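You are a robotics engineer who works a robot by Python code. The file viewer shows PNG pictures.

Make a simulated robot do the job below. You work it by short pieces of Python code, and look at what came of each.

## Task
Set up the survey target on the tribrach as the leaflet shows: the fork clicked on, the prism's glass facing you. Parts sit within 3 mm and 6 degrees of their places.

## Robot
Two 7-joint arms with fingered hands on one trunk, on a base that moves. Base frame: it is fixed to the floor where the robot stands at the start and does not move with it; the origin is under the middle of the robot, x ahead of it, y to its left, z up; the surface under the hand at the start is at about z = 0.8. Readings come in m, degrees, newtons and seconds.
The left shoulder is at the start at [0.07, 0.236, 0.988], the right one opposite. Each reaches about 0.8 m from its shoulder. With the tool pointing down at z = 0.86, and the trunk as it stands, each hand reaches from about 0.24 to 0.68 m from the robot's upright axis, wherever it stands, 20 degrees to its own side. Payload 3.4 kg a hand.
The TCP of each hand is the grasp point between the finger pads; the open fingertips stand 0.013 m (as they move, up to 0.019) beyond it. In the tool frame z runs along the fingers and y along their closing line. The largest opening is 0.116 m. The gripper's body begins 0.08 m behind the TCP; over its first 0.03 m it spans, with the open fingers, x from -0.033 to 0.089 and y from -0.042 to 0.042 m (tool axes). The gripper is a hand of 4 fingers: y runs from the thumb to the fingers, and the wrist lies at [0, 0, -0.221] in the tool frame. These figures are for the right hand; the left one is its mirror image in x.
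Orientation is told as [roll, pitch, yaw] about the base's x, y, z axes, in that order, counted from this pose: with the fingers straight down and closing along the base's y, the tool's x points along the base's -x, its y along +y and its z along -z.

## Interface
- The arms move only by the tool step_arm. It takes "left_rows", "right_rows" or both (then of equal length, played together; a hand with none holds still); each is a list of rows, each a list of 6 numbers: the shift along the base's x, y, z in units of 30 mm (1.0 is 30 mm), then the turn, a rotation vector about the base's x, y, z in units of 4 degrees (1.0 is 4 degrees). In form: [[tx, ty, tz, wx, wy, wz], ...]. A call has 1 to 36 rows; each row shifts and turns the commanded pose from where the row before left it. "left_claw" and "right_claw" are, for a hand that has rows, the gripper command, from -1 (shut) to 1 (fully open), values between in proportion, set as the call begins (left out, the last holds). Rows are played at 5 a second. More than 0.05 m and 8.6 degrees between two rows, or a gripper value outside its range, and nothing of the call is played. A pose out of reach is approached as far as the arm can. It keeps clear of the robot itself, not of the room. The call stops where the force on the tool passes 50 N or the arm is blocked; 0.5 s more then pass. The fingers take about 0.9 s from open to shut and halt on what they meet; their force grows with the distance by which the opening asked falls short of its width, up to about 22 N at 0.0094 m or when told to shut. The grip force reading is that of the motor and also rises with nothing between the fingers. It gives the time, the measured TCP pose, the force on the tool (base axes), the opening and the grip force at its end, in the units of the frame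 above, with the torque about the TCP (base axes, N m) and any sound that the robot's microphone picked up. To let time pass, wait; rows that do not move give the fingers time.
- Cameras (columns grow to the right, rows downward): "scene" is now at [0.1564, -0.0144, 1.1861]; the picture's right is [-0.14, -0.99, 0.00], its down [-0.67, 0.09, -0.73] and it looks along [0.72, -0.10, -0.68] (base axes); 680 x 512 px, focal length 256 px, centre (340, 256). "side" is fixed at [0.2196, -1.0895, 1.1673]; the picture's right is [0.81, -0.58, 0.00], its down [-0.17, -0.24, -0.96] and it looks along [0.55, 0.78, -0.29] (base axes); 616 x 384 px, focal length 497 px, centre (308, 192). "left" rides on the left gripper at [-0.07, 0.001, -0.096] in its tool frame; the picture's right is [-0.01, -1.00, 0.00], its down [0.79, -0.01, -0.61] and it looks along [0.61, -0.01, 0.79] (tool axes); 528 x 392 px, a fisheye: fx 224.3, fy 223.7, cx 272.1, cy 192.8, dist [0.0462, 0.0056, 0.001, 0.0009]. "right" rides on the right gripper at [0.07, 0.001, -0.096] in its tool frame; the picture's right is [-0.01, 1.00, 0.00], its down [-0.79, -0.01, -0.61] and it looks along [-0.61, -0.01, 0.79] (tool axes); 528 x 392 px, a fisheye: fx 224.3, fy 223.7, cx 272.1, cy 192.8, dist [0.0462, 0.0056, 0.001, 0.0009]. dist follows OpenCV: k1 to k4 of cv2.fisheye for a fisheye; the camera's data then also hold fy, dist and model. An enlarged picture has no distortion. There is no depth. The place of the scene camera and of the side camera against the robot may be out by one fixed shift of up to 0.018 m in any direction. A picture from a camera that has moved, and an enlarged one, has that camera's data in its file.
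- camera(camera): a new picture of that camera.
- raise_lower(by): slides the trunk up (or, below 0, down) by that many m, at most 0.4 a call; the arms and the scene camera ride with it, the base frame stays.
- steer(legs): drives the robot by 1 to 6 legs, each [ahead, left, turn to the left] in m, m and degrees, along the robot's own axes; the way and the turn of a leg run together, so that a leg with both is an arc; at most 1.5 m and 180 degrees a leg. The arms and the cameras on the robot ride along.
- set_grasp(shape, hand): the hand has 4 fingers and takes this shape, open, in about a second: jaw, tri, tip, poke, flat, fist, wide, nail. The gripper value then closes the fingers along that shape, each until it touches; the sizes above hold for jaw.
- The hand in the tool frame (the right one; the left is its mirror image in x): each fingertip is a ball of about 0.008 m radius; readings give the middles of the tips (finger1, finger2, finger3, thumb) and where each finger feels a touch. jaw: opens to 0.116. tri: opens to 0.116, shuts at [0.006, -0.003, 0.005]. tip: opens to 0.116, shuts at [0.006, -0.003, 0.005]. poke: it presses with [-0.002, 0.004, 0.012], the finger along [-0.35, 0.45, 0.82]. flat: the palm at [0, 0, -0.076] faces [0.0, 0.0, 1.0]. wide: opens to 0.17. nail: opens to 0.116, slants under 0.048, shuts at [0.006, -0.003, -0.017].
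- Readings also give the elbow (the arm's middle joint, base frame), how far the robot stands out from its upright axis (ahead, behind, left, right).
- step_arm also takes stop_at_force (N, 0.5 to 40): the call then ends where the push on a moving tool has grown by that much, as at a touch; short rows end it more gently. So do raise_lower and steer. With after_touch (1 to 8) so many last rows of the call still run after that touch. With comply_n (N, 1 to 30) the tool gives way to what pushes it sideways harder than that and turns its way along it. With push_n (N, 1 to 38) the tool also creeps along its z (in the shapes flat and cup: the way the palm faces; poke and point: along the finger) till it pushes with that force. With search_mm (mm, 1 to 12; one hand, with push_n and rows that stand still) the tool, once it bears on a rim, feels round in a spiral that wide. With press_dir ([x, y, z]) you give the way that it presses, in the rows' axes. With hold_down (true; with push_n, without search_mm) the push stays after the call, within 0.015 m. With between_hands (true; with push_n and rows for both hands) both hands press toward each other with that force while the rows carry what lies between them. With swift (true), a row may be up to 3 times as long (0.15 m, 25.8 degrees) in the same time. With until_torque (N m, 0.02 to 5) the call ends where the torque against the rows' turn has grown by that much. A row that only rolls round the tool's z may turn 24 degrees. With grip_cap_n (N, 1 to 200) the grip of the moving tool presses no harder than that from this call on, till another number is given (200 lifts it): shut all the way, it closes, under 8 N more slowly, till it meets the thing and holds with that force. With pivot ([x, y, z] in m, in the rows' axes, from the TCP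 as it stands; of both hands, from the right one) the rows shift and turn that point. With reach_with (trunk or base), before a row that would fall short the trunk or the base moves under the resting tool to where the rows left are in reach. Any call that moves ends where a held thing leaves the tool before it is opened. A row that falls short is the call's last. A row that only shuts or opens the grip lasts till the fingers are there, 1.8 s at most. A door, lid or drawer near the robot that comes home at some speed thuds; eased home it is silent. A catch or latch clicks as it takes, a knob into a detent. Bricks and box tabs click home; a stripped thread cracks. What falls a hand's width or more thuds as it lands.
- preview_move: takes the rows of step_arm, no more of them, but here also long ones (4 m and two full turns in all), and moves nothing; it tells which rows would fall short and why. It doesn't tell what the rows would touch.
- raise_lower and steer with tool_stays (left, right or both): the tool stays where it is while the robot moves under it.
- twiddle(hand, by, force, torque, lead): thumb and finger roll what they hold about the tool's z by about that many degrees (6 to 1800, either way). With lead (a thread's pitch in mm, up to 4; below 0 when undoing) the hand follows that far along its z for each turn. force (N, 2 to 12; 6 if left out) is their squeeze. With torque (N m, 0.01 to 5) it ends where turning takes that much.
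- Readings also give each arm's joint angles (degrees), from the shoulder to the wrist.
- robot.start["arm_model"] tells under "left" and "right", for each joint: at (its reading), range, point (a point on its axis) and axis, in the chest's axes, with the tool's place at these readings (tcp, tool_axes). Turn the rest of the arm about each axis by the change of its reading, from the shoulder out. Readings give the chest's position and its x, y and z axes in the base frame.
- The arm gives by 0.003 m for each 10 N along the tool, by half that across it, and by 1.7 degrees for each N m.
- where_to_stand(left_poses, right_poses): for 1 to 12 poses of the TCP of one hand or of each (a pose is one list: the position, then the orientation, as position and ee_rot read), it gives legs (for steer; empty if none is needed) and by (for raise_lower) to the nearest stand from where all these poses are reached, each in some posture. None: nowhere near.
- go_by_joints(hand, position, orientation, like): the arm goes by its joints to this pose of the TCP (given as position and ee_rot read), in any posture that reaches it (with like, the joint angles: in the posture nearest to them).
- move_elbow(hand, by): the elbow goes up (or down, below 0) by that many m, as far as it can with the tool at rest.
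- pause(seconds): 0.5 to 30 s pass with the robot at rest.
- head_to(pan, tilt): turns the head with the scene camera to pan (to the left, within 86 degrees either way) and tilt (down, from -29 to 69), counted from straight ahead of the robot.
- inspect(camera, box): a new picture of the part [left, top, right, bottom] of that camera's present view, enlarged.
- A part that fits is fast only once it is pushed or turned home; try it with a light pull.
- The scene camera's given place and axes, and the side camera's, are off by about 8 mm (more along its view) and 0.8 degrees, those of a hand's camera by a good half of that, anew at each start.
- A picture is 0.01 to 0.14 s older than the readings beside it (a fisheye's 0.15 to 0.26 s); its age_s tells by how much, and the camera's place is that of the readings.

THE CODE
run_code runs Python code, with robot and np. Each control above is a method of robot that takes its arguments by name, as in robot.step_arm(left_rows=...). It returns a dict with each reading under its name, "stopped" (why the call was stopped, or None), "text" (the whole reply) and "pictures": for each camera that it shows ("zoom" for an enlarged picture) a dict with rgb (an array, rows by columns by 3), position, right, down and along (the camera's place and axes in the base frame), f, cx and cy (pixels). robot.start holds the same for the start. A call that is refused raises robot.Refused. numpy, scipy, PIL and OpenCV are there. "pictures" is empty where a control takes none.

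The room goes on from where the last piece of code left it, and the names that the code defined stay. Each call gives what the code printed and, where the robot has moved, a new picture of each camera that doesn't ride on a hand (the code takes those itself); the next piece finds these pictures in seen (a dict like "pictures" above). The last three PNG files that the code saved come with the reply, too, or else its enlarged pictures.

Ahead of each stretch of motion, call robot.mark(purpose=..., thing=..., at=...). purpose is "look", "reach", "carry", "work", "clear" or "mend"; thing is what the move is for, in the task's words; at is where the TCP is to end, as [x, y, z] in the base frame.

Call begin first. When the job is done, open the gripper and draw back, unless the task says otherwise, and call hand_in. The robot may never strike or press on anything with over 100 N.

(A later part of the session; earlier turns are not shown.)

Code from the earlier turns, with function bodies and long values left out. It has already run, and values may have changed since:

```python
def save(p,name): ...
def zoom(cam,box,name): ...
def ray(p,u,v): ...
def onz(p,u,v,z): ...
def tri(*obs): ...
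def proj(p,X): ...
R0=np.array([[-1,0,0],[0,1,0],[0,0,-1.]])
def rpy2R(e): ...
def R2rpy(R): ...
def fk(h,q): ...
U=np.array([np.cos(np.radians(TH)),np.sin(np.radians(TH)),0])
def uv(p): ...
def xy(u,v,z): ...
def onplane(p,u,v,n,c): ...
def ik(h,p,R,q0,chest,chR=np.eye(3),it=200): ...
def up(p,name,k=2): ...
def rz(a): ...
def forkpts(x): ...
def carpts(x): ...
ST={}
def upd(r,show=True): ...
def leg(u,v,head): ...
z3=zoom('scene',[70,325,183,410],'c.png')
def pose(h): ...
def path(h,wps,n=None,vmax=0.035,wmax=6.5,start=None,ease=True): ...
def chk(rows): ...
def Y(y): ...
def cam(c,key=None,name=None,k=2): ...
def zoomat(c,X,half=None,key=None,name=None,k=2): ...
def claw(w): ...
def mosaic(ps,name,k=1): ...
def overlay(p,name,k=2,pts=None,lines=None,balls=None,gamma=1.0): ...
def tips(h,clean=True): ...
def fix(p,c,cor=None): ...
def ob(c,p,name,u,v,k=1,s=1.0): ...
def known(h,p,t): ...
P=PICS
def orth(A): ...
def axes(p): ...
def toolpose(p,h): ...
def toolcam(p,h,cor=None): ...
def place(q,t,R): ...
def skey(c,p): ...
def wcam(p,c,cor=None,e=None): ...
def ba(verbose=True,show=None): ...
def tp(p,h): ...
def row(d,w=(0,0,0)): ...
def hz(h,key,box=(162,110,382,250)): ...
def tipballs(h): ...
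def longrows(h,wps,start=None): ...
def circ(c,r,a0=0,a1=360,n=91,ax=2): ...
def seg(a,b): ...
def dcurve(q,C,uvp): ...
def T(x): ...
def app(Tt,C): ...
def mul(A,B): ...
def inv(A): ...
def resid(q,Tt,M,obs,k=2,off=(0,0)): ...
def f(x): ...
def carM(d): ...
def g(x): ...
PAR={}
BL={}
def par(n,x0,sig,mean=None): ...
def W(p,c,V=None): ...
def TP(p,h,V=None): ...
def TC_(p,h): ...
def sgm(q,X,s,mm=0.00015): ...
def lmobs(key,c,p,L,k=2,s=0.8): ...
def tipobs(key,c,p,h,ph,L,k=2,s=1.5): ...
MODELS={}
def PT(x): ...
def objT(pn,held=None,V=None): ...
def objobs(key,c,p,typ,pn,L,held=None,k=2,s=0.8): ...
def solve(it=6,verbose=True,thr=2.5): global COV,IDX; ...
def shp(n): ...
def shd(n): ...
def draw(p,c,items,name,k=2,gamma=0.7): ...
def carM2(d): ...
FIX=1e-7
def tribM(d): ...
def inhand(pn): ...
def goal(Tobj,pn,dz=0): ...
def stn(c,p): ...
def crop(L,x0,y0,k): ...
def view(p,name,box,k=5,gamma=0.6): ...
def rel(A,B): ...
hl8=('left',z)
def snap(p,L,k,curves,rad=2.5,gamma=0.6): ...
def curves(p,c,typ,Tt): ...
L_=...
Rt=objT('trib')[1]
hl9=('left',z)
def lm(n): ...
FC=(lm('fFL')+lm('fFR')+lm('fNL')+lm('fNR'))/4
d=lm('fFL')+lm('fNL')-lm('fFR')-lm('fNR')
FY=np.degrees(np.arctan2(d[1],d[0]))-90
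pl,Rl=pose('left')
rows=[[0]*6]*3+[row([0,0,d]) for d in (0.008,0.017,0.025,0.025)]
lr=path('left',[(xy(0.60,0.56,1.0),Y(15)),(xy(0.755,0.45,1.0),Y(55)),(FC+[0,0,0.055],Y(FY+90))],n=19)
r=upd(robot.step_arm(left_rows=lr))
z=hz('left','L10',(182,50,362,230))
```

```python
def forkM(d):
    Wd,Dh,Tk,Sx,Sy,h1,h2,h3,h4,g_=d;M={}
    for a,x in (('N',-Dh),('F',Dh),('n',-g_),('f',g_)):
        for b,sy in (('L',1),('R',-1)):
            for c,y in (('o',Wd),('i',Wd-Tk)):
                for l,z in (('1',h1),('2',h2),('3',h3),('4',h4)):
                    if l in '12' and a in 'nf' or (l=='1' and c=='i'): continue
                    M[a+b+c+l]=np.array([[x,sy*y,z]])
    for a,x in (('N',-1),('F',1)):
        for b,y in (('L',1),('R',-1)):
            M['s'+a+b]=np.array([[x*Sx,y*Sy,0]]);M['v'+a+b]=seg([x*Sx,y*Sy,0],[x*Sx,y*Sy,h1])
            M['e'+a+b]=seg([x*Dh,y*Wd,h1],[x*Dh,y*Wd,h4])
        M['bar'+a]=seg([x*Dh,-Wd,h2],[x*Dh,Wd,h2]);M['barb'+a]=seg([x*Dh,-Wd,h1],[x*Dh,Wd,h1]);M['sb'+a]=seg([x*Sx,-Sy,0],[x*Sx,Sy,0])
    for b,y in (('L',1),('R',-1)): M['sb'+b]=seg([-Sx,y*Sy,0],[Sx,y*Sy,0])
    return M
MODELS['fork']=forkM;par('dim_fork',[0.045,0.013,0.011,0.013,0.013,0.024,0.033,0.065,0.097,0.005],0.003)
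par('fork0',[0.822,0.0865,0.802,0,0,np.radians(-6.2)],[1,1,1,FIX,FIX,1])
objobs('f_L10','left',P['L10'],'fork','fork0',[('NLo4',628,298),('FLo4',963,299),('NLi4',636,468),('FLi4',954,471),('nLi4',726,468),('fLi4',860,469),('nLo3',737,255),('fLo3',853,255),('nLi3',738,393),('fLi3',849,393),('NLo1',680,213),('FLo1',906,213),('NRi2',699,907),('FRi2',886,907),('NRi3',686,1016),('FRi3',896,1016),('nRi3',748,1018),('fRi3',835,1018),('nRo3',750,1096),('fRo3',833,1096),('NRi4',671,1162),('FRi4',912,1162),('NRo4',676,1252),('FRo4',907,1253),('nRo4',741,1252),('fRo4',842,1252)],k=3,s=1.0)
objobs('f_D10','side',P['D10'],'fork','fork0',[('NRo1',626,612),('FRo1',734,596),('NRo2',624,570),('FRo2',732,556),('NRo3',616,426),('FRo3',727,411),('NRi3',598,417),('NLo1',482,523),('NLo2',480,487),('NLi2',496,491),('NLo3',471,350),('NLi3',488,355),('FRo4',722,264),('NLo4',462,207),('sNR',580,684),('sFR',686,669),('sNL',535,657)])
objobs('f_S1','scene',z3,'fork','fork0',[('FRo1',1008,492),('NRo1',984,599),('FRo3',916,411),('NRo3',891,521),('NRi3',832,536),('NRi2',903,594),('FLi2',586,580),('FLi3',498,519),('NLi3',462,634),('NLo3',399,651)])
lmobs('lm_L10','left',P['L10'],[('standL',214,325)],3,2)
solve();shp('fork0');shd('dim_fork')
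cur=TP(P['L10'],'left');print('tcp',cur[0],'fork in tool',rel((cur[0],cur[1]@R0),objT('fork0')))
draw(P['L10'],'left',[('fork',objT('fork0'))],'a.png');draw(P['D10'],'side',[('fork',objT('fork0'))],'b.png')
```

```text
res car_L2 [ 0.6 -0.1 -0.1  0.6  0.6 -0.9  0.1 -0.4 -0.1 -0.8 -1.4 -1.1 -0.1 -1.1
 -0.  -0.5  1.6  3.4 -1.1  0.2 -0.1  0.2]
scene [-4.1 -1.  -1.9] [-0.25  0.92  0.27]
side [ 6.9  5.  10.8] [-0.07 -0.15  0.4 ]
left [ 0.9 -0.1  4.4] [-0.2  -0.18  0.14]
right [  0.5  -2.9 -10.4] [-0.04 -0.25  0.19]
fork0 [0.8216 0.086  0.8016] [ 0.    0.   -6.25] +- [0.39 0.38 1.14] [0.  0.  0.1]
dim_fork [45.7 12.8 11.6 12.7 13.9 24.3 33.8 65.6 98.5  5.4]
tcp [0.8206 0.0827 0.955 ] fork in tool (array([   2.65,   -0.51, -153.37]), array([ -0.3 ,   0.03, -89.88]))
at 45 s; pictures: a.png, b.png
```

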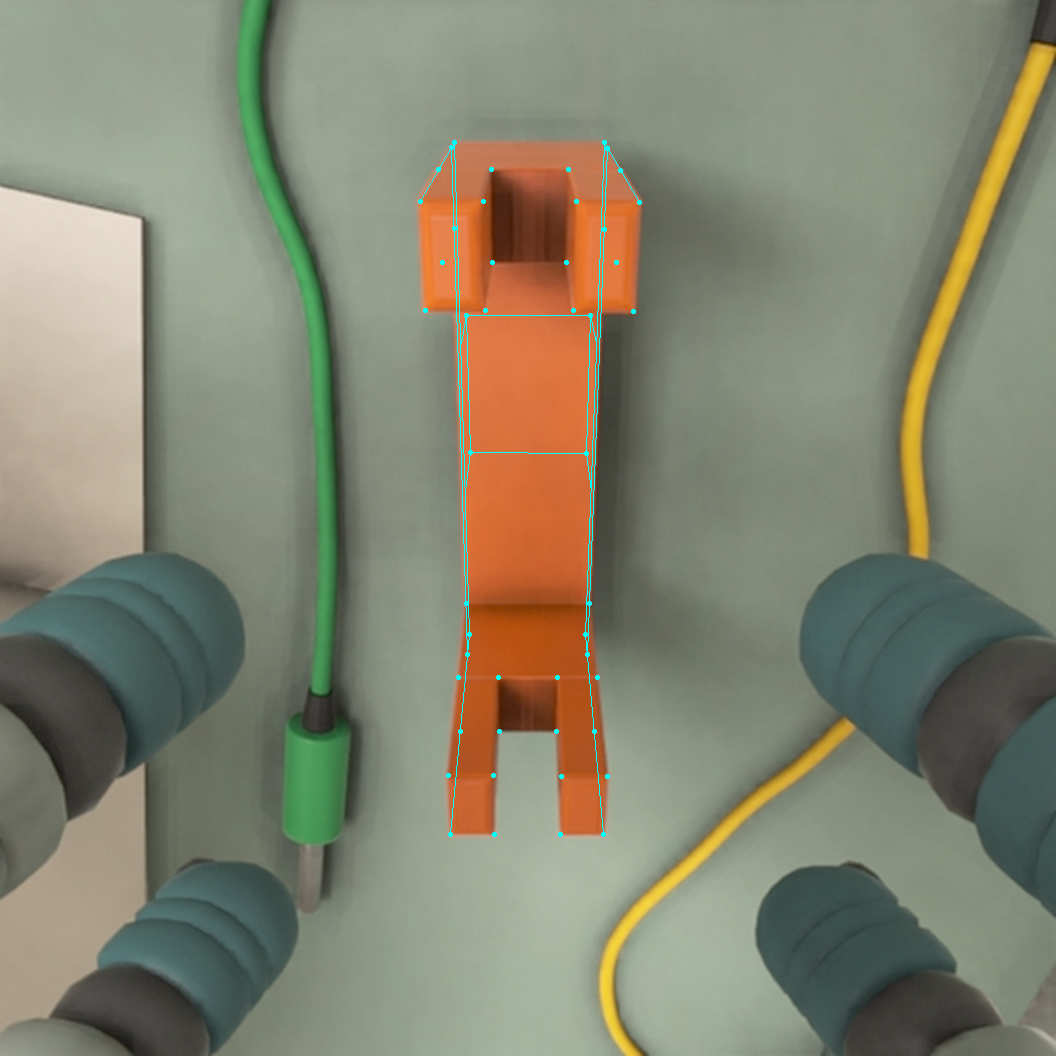

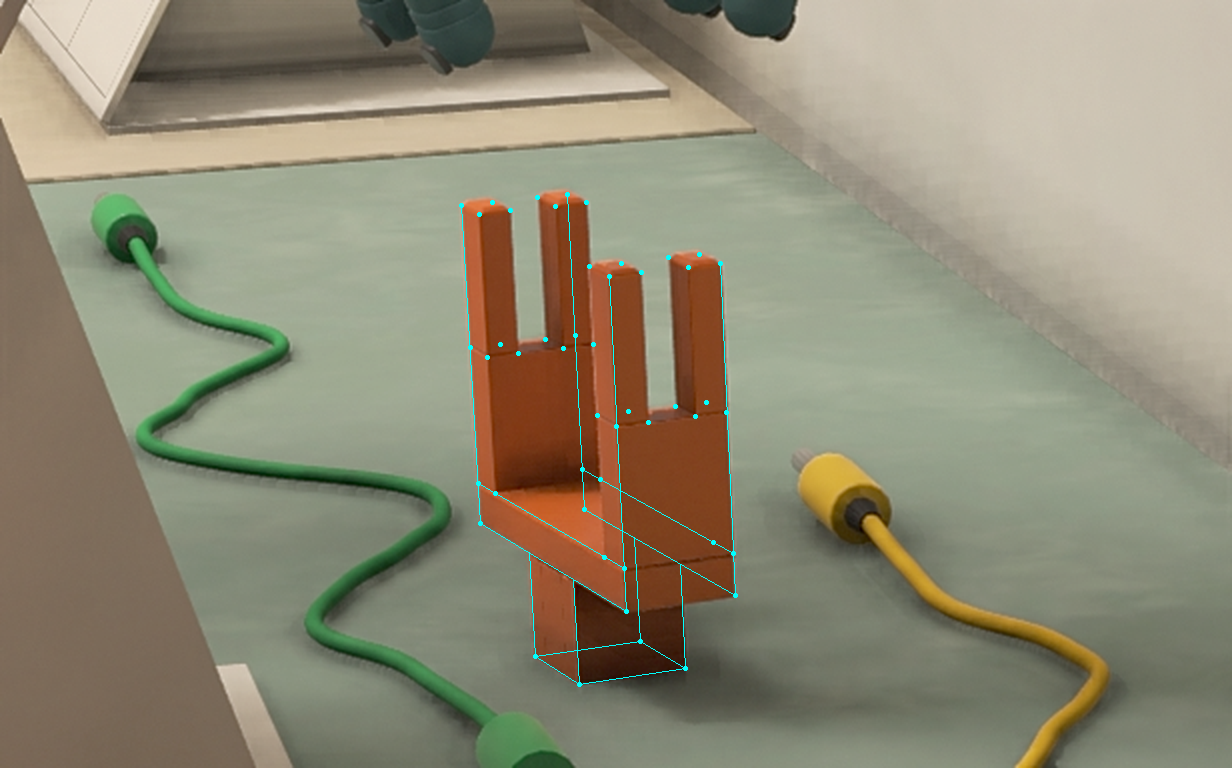

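```python
Tf=objT('fork0');gF=Tf[0]+[0,0,0.0338];RF=Tf[1]@rz(90)@R0
lr=path('left',[(gF+[0,0,0.075],RF),(gF,RF)],n=8,start=cur);chk(lr)
r=upd(robot.step_arm(left_rows=lr))
z=hz('left','L11',(152,60,392,280));cur=TP(z,'left')
P['D11']=zoomat('side',FC+[0,0,-0.04])
print('fork in tool',rel((cur[0],cur[1]@R0),objT('fork0')))
draw(z,'left',[('fork',objT('fork0'))],'a.png');overlay(W(P['D11'],'side'),'b.png',2,balls=[(app(cur,c)[0],0.008) for c in np.array(ST['left_fingertips'])],gamma=0.7)
```

```text
8 rows; max step 0.018705917819536566 0.13742951820877622
stopped: None t 47.2
left [0.8237, 0.0878, 0.8359] uv [0.7713 0.302  0.8359] [-0.1, 0.1, 83.5] F [1.0, -0.2, -0.8] T [0.03, -0.02, 0.01] open 0.0528 0.0 q [65.8, 22.9, -105.4, 60.3, -99.0, 57.7, 51.8] elb [0.5642 0.4563 1.2217]
right [0.5279, -0.3476, 1.1395] uv [ 0.6009 -0.196   1.1395] [-0.1, 0.0, 74.4] F [0.2, 1.0, -2.4] T [0.0, -0.03, 0.02] open 0.0393 22.4 q [109.3, 91.5, -103.9, 132.3, -86.9, 94.2, 41.5] elb [ 0.3489 -0.3717  1.3367]
base [0.2832, 0.064, -15.0] [0.2563 0.1365] chest [0.288, 0.0617, 1.3372]
  > right_touch: [[0.0154, 0.0227, 0.0041], [-0.0164, 0.0228, 0.0042], [-0.0179, -0.0235, 0.0036], [0.0167, -0.0218, 0.0029]]
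  > left joints allow a turn about the tool's z of: [220.0, -120.0]
fork in tool (array([ -2.37,   1.87, -34.67]), array([  0.09,   0.09, -89.79]))
at 47 s; pictures: scene, side, a.png, b.png
```

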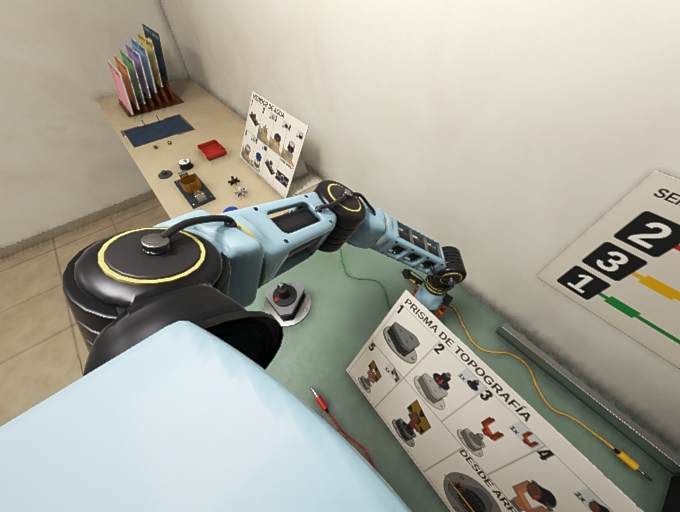

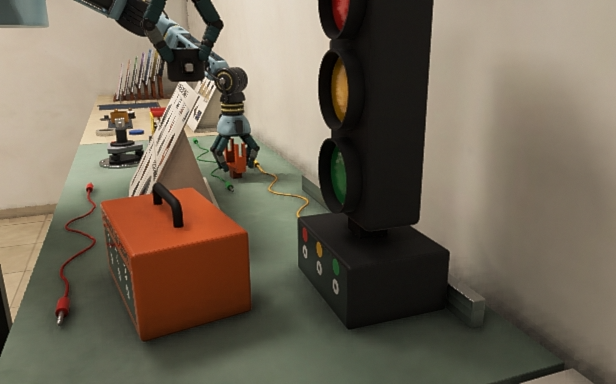

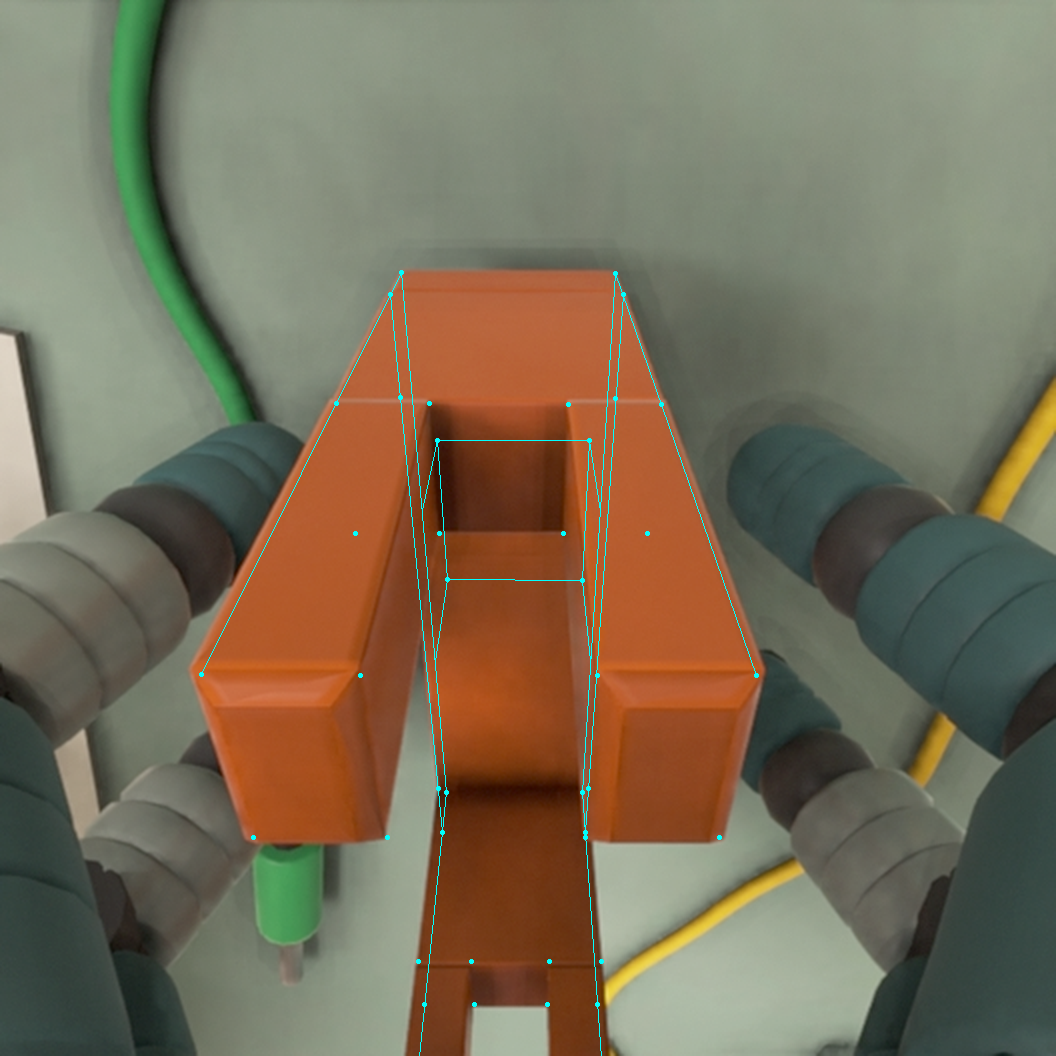

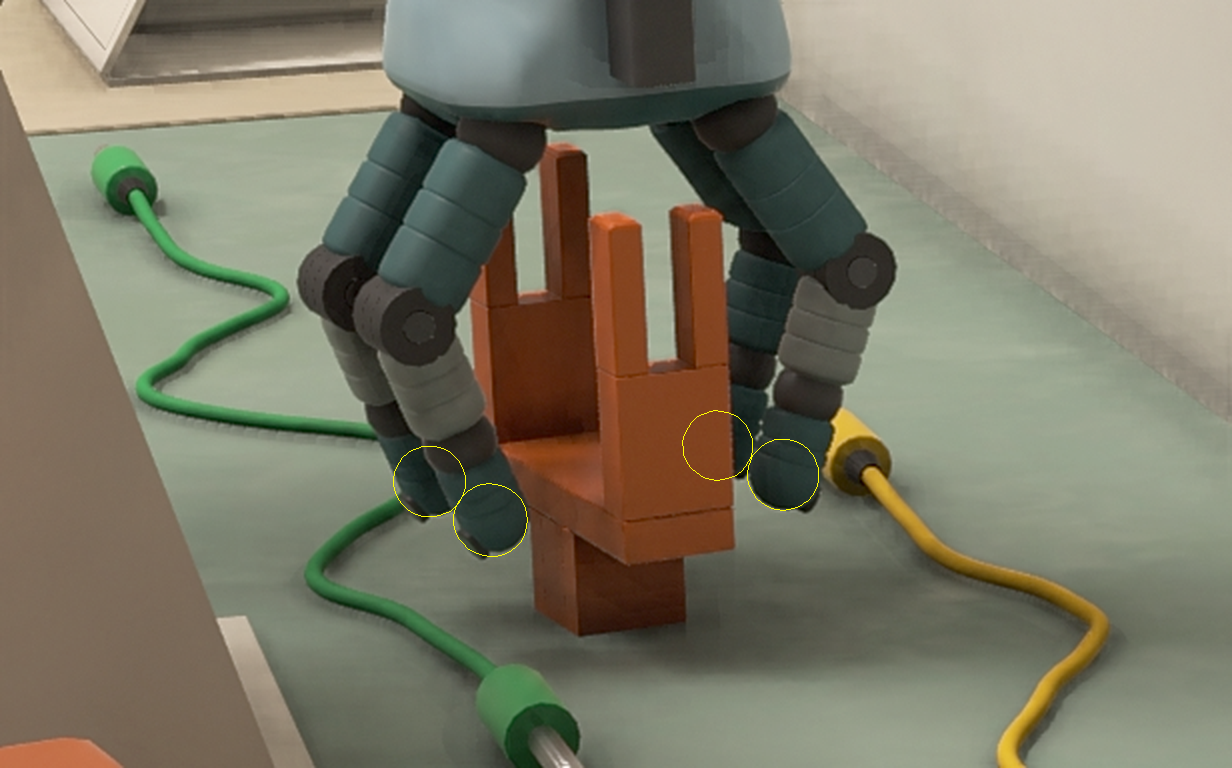

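```python
objobs('f_L11','left',P['L11'],'fork','fork0',[('NLo1',401,270),('FLo1',616,270),('NLo3',332,400),('FLo3',663,401),('NLo4',191,668),('FLo4',765,669),('NLi4',245,843),('FLi4',727,842),('nLi3',440,533),('fLi3',562,533),('NRi3',417,965),('FRi3',603,966),('nRo3',473,1005),('fRo3',547,1005)],s=1.2)
solve(3,False);cur=TP(P['L11'],'left');Tf=objT('fork0');gF=Tf[0]+[0,0,0.0338];print(gF-cur[0])
r=upd(robot.step_arm(left_rows=[row(gF-cur[0])]),False)
r=upd(robot.step_arm(left_rows=[[0]*6]*3,left_claw=-1));print(r['left_fingertips'])
z=hz('left','L12',(152,60,392,280));overlay(z,'a.png',2,gamma=0.7)
P['D12']=zoomat('side',FC+[0,0,-0.04]);overlay(P['D12'],'b.png',2,gamma=0.7)
```

```text
[-0.002  -0.0018 -0.0003]
stopped: None t 50.3
left [0.8214, 0.0858, 0.8349] uv [0.7696 0.2995 0.8349] [-0.1, 0.1, 83.5] F [-0.2, 0.2, 0.0] T [0.01, 0.0, -0.01] open 0.0211 22.4 q [65.9, 23.0, -105.5, 61.1, -99.4, 57.6, 52.6] elb [0.5642 0.4563 1.2217]
right [0.528, -0.3475, 1.1395] uv [ 0.601  -0.1959  1.1395] [-0.1, 0.0, 74.4] F [0.1, -1.1, -3.5] T [0.04, 0.0, 0.02] open 0.0391 22.0 q [109.3, 91.5, -103.9, 132.3, -86.9, 94.2, 41.5] elb [ 0.3489 -0.3717  1.3367]
base [0.2832, 0.0639, -15.0] [0.2563 0.1364] chest [0.2881, 0.0616, 1.3372]
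  > left_touch: [[-0.0197, 0.0145, 0.0045], [0.0179, 0.0126, 0.005], [0.0198, -0.0135, 0.0035], [-0.0186, -0.0106, 0.0041]]
  > right_touch: [[0.0147, 0.0217, 0.0039], [-0.0156, 0.022, 0.004], [-0.0177, -0.0242, 0.0038], [0.0149, -0.023, 0.0039]]
  > left joints allow a turn about the tool's z of: [220.0, -120.0]
[[-0.0191, 0.0204, 0.0033], [0.0187, 0.0179, 0.0045], [0.0192, -0.0181, 0.0045], [-0.019, -0.0165, 0.0037]]
at 50 s; pictures: scene, side, a.png, b.png
```

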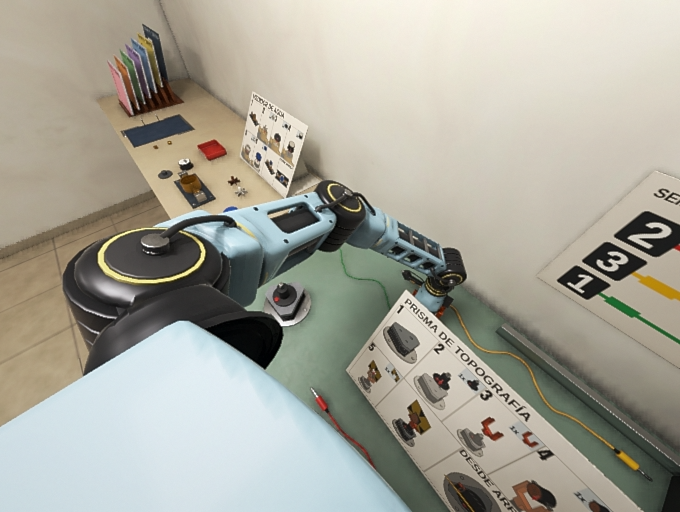

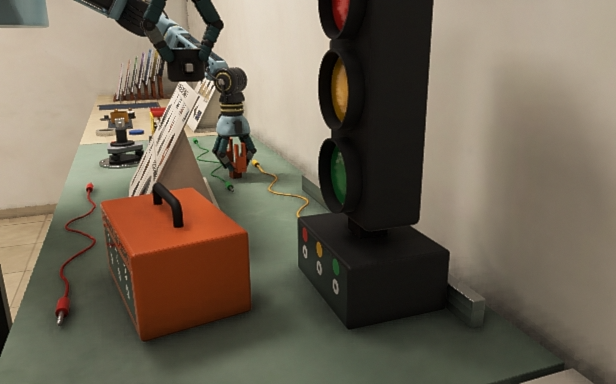

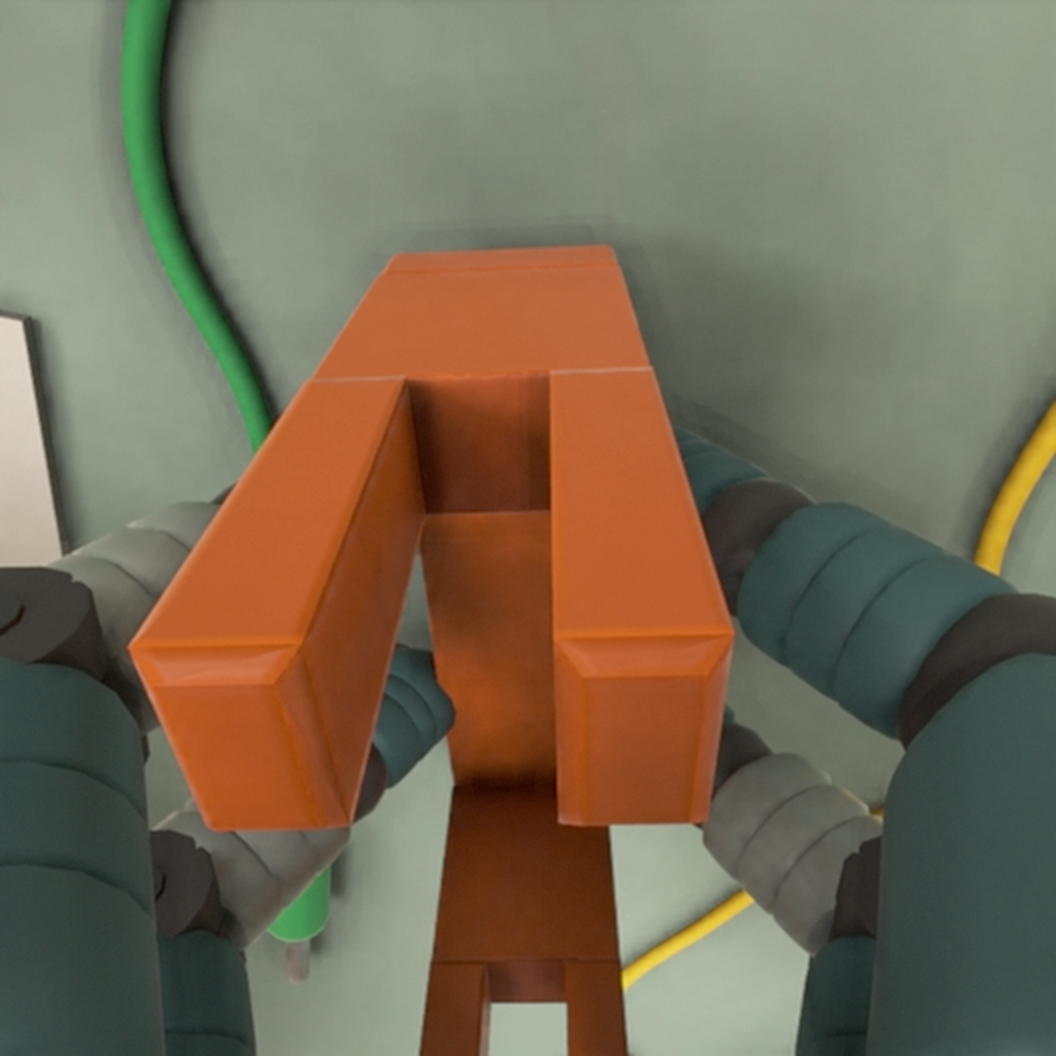

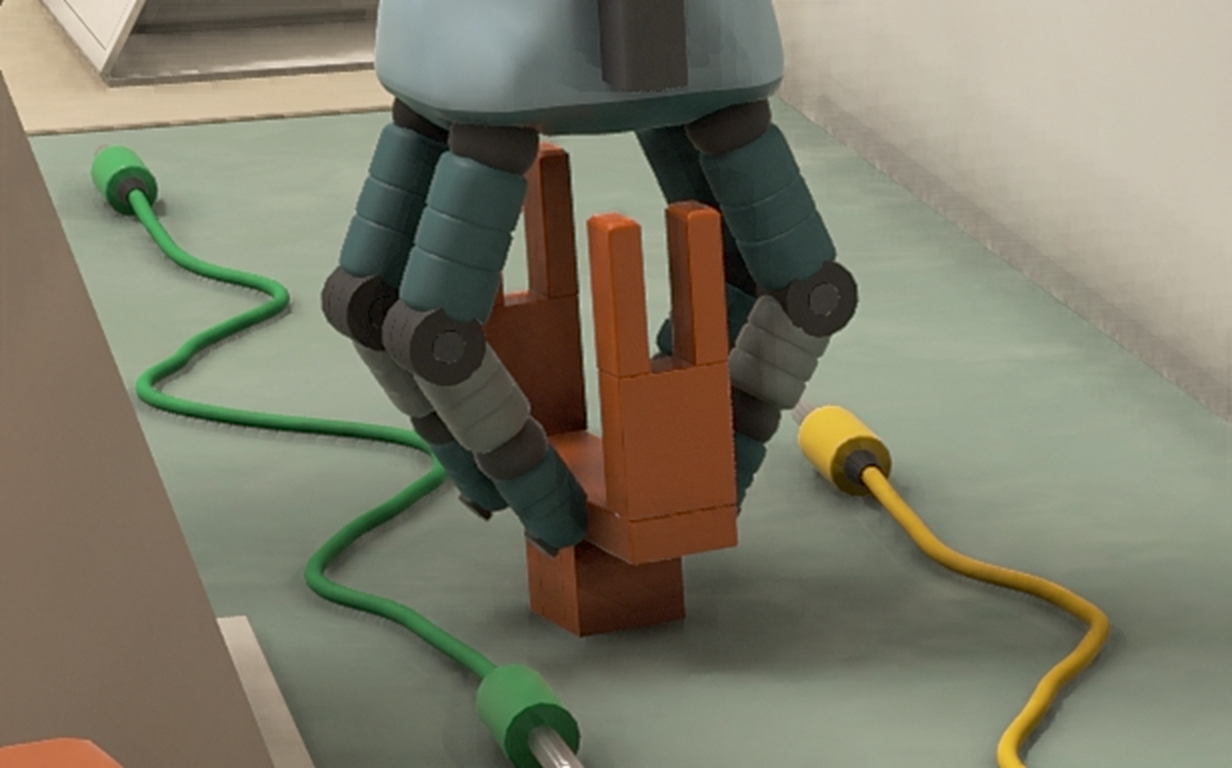

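```python
par('forkH',[0,0,0.034,0,0,-np.pi/2],1);hl12=('left',P['L12'])
objobs('f_L12','left',P['L12'],'fork','forkH',[('NLo1',394,255),('FLo1',612,245),('NLo3',313,380),('FLo3',652,368),('NLo4',129,647),('FLo4',734,634),('NLi4',210,830),('FLi4',707,823),('nLi3',425,513),('fLi3',551,510),('NRi3',432,962),('FRi3',619,961),('nRo3',492,1003),('fRo3',567,1002),('NRi2',453,786)],hl12,s=1.2)
objobs('f_D12','side',P['D12'],'fork','forkH',[('NRo1',632,564),('FRo1',737,546),('NRo2',629,521),('FRo2',735,507),('NRo3',616,378),('FRo3',727,361),('FRo4',719,214),('sNR',580,636),('sFR',685,619),('sNL',531,611)],hl12)
solve(4,False);shp('forkH')
Tt=objT('trib');Tfk=(Tt[0]+[0,0,0.048],Tt[1])
G=goal(Tfk,'forkH',0.036);print(G[0],R2rpy(G[1]))
cur=TP(P['L12'],'left')
lr=path('left',[(cur[0]+[0,0,0.09],cur[1]),(xy(0.765,0.43,0.99),Y(80)),(xy(0.60,0.56,1.015),Y(76)),(G[0]+[0,0,0.025]+0.008*U,G[1]),(G[0],G[1])],n=25,start=cur);chk(lr)
print(robot.preview_move(left_rows=lr)['text'].split('\n')[0])
robot.mark(purpose='carry',thing='fork',at=goal(Tfk,'forkH')[0].tolist())
r=upd(robot.step_arm(left_rows=lr+[[0]*6]*2))
def trio(i,X,box=(152,40,392,260)):
    z=hz('left',f'L{i}',box);P[f'D{i}']=zoomat('side',X);P[f'S{i}']=zoomat('scene',X);return ('left',z)
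hl13=trio(13,Tfk[0]+[0,0,0.035])
print('fork on carrier',rel(Tfk,objT('forkH',hl13)))
overlay(P['L13'],'a.png',3,gamma=0.6);overlay(P['D13'],'b.png',2,gamma=0.7);overlay(P['S13'],'c.png',2,gamma=0.6)
```

```text
forkH [-0.0004  0.0001  0.0332] [ -0.01  -0.89 -87.27] +- [0.34 0.29 1.1 ] [0.11 0.12 0.13]
[0.6266 0.4371 0.9752] [ 0.8883  0.0282 71.8668]
25 rows; max step 0.030671470182595396 0.9764301085465665
every row is in reach
stopped: None t 56.3
left [0.6266, 0.4378, 0.9749] uv [0.4889 0.5876 0.9749] [1.2, -0.1, 72.1] F [0.4, -0.7, -0.5] T [-0.01, -0.04, 0.02] open 0.0216 22.0 q [79.3, 116.3, -111.8, 128.6, -106.7, 63.8, 12.6] elb [0.2253 0.6324 1.3437]
right [0.5289, -0.3462, 1.1397] uv [ 0.6015 -0.1944  1.1397] [-0.1, 0.1, 74.4] F [-0.4, 0.1, -2.2] T [0.02, 0.0, 0.02] open 0.0391 22.0 q [109.3, 91.0, -103.6, 131.8, -86.6, 94.4, 41.5] elb [ 0.3527 -0.3721  1.3351]
base [0.2831, 0.0639, -15.0] [0.2562 0.1363] chest [0.2859, 0.0646, 1.3353]
  > left_touch: [[-0.0192, 0.0143, 0.004], [0.0174, 0.0133, 0.0038], [0.0183, -0.013, 0.0035], [-0.0196, -0.0121, 0.0047]]
  > right_touch: [[0.0138, 0.0214, 0.0044], [-0.0157, 0.0221, 0.0038], [-0.0165, -0.0239, 0.0038], [0.0153, -0.0237, 0.0044]]
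  > left joints allow a turn about the tool's z of: [180.0, -160.0]
fork on carrier (array([-0.52,  1.08, 35.65]), array([0.09, 0.29, 0.24]))
at 56 s; pictures: scene, side, a.png, b.png, c.png
```

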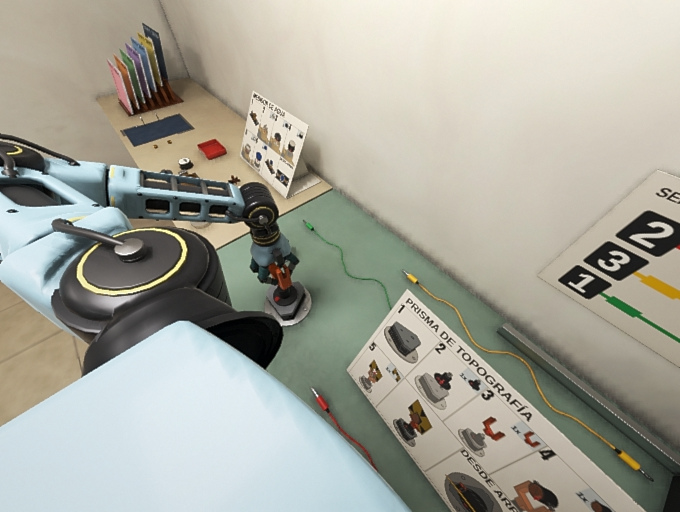

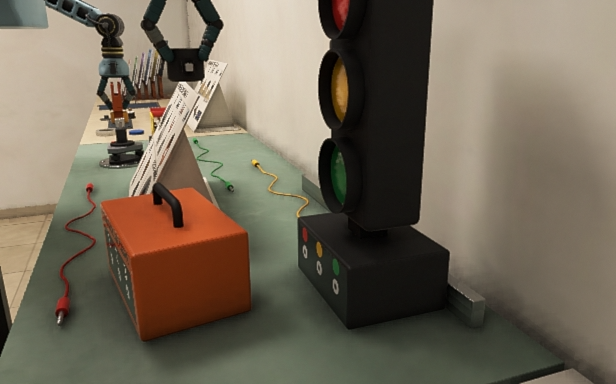

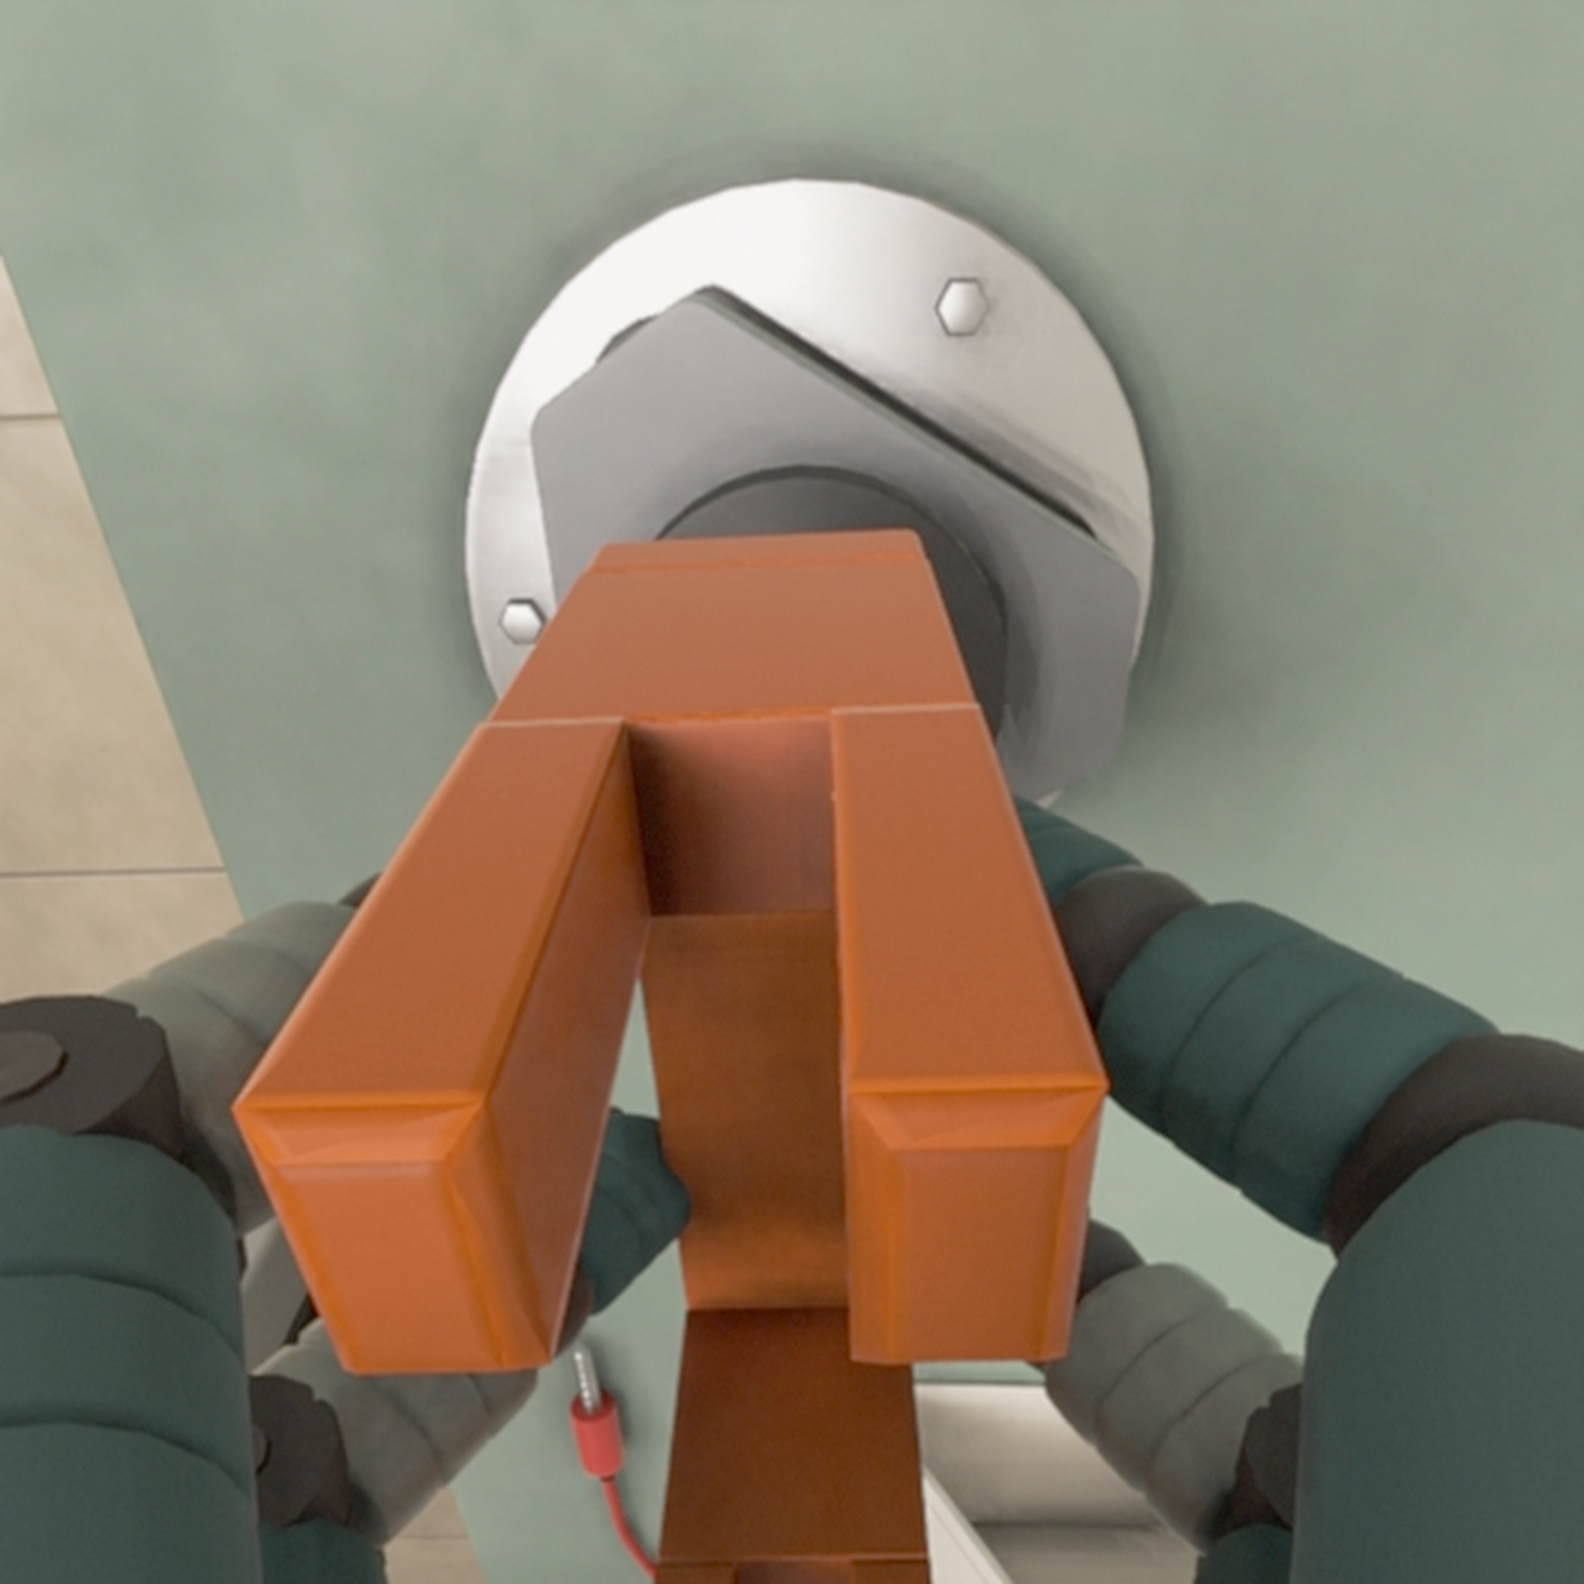

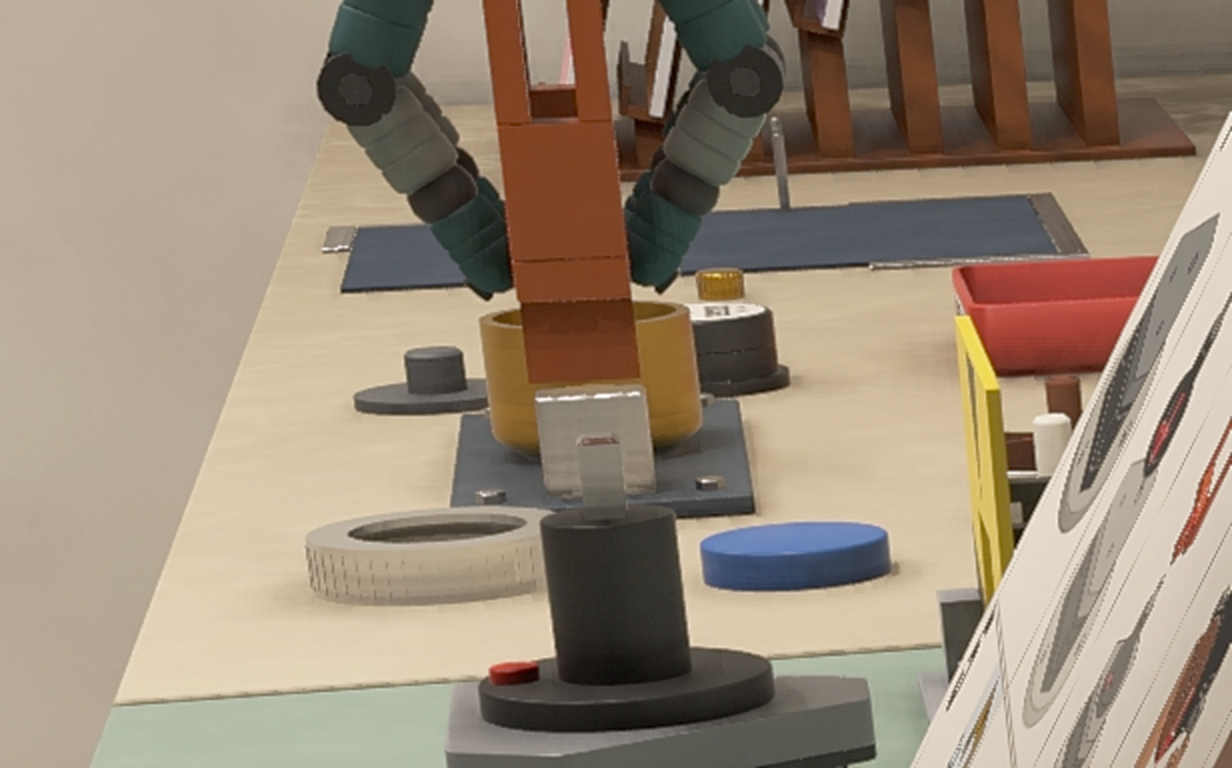

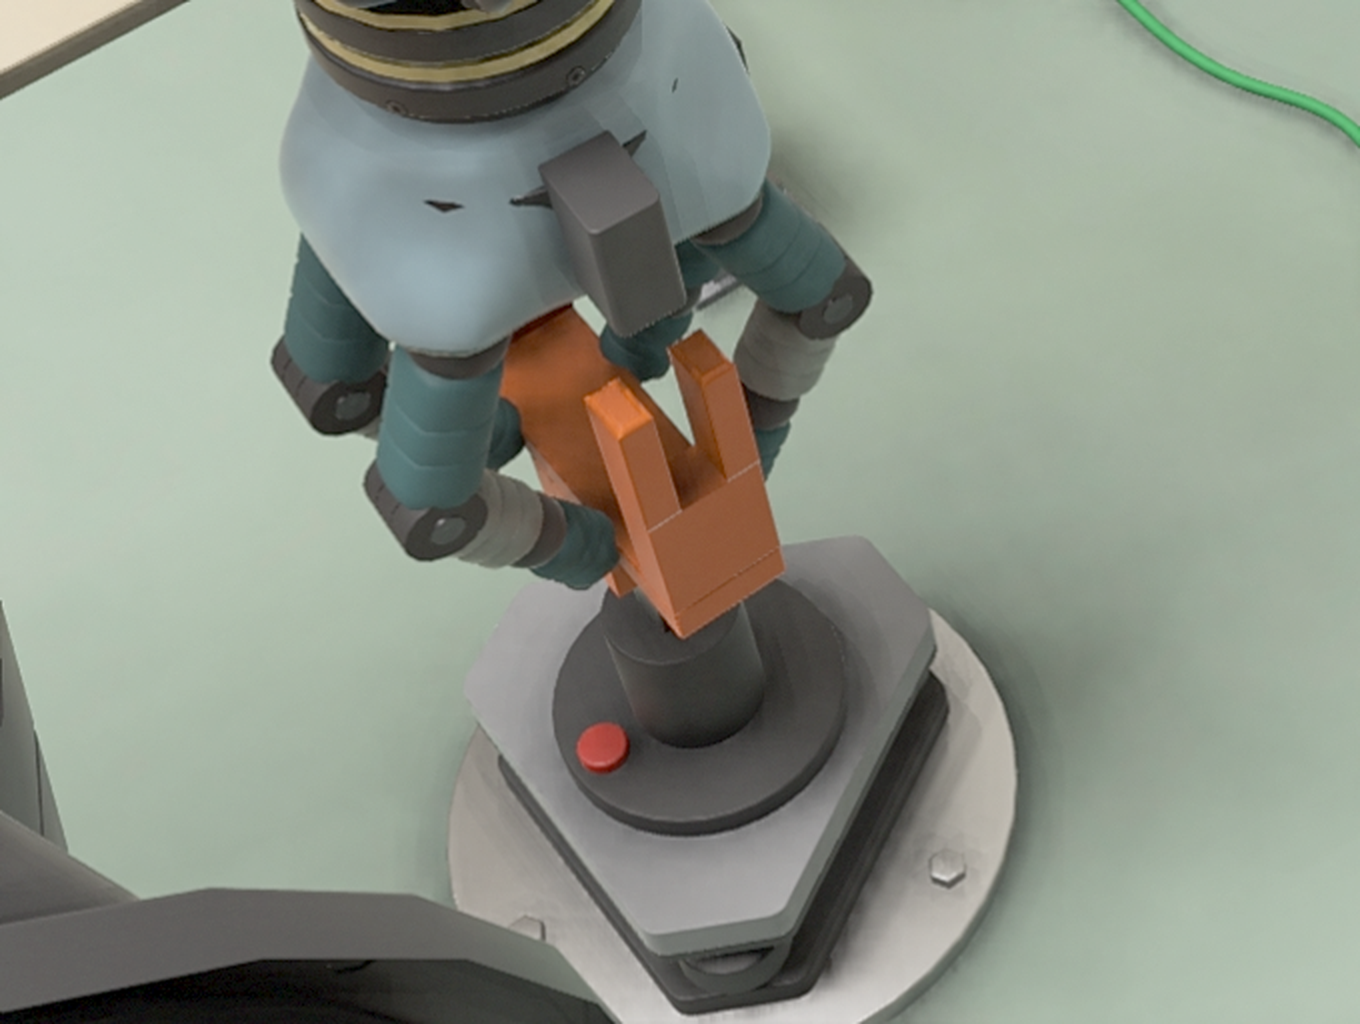

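```python
par('forkH2',PAR['forkH'],1);par('car1',PAR['trib'],[1,1,1,FIX,FIX,1])
BL['car_on_trib']=(['car1','trib'],lambda V:(V['car1']-V['trib'])/np.array([.0004,.0004,.0002,1,1,0.012]))
objobs('f_L13','left',P['L13'],'fork','forkH2',[('NLo1',603,545),('FLo1',916,530),('NLo3',486,725),('FLo3',977,707),('NLo4',232,1108),('FLo4',1110,1085),('NLi4',347,1373),('FLi4',1064,1360),('nLi3',650,915),('fLi3',836,911),('NRi3',657,1563),('FRi3',927,1559),('NRi2',688,1310)],hl13,k=3,s=1.2)
objobs('t_L13','left',P['L13'],'trib','trib',snap(P['L13'],[('eL',610,354),('eL',675,311),('eN',538,480),('eN',549,570),('eFL',780,353),('eFL',1050,517),('eF',1134,640),('eF',1122,735)],3,curves(P['L13'],'left','trib',objT('trib')),1.0),k=3)
objobs('c_L13','left',P['L13'],'car','car1',[('db',810,465),('dt',810,475),('dt',1005,660),('dt',985,570),('db',700,497)],k=3)
objobs('f_D13','side',P['D13'],'fork','forkH2',[('NRo1',518,303),('FRo1',631,298),('NRo2',514,262),('FRo2',627,257),('NRo3',499,126),('FRo3',612,122),('sNR',529,384),('sFR',640,379)],hl13,s=0.6)
objobs('c_D13','side',P['D13'],'car','car1',[('top',598,436),('dot',513,667),('db',626,730),('dt',626,700),('st',608,526),('sb',624,684),('sNR',577,446),('sFR',620,444)],s=0.6)
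objobs('f_S13','scene',P['S13'],'fork','forkH2',[('NRo1',683,638),('FRo1',784,571),('NRo2',676,612),('FRo2',779,546),('NRo3',649,530),('FRo3',760,460),('nRo3',681,511),('fRo3',728,482),('sNR',619,597),('NRo4',620,439),('FRo4',735,368),('NRi4',584,399)],hl13)
objobs('c_S13','scene',P['S13'],'car','car1',[('dot',602,744),('db',685,834),('dt',685,818),('dt',553,712),('dt',843,668),('st',665,665),('sb',695,745),('dt',800,590)])
objobs('t_S13','scene',P['S13'],'trib','trib',[('eF',897,571),('eN',560,818),('eR',718,924),('eFR',860,762),('eL',495,637),('eFL',820,540)])
solve();shp('forkH2');shp('car1');shd('dim_fork')
def seat(): t,R=objT('car1');return (t+[0,0,PAR['dim_car'][5]],R)
print('fork on carrier',rel(seat(),objT('forkH2',hl13)))
it=[('car',objT('car1')),('trib',objT('trib')),('fork',objT('forkH2',hl13))]
draw(P['L13'],'left',it,'a.png');draw(P['D13'],'side',it,'b.png');draw(P['S13'],'scene',it,'c.png')
```

```text
res lm_140022721792640 [0.1 2.6]
  res car_L2 [ 0.7 -0.  -0.1  0.6  0.6 -0.8  0.1 -0.3 -0.  -0.8 -1.4 -1.1 -0.  -1.2
  0.1 -0.5  1.8  3.2 -1.1  0.1 -0.1  0.2]
  res f_S1 [ 0.6 -0.8  1.  -0.  -0.3 -0.7 -1.3 -0.3 -2.6  0.5  1.1  2.   1.9 -0.6
  2.2 -0.5  0.5  0.5 -0.4  0.7]
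  res t_L13 [-0.9  0.6 -0.2 -0.  -0.3 -3.2  1.   0.6]
scene [-0.6 -2.6 -1.3] [-0.37  0.73  0.35]
side [ 6.8  5.2 10.7] [-0.04 -0.15  0.36]
left [0.7 0.1 4.7] [-0.14 -0.17  0.15]
right [  0.5  -2.9 -10.4] [-0.04 -0.24  0.18]
forkH2 [-0.0006  0.0002  0.0332] [  0.05  -0.67 -87.37] +- [0.32 0.26 1.09] [0.11 0.11 0.13]
car1 [0.6265 0.438  0.8579] [  0.     0.   -15.47] +- [0.35 0.4  1.13] [0.   0.   0.59]
dim_fork [45.7 12.8 11.7 12.8 13.7 24.1 33.8 65.6 98.5  5.4]
fork on carrier (array([-1.38,  0.3 , 35.3 ]), array([0.15, 0.48, 0.2 ]))
at 56 s; pictures: a.png, b.png, c.png
```

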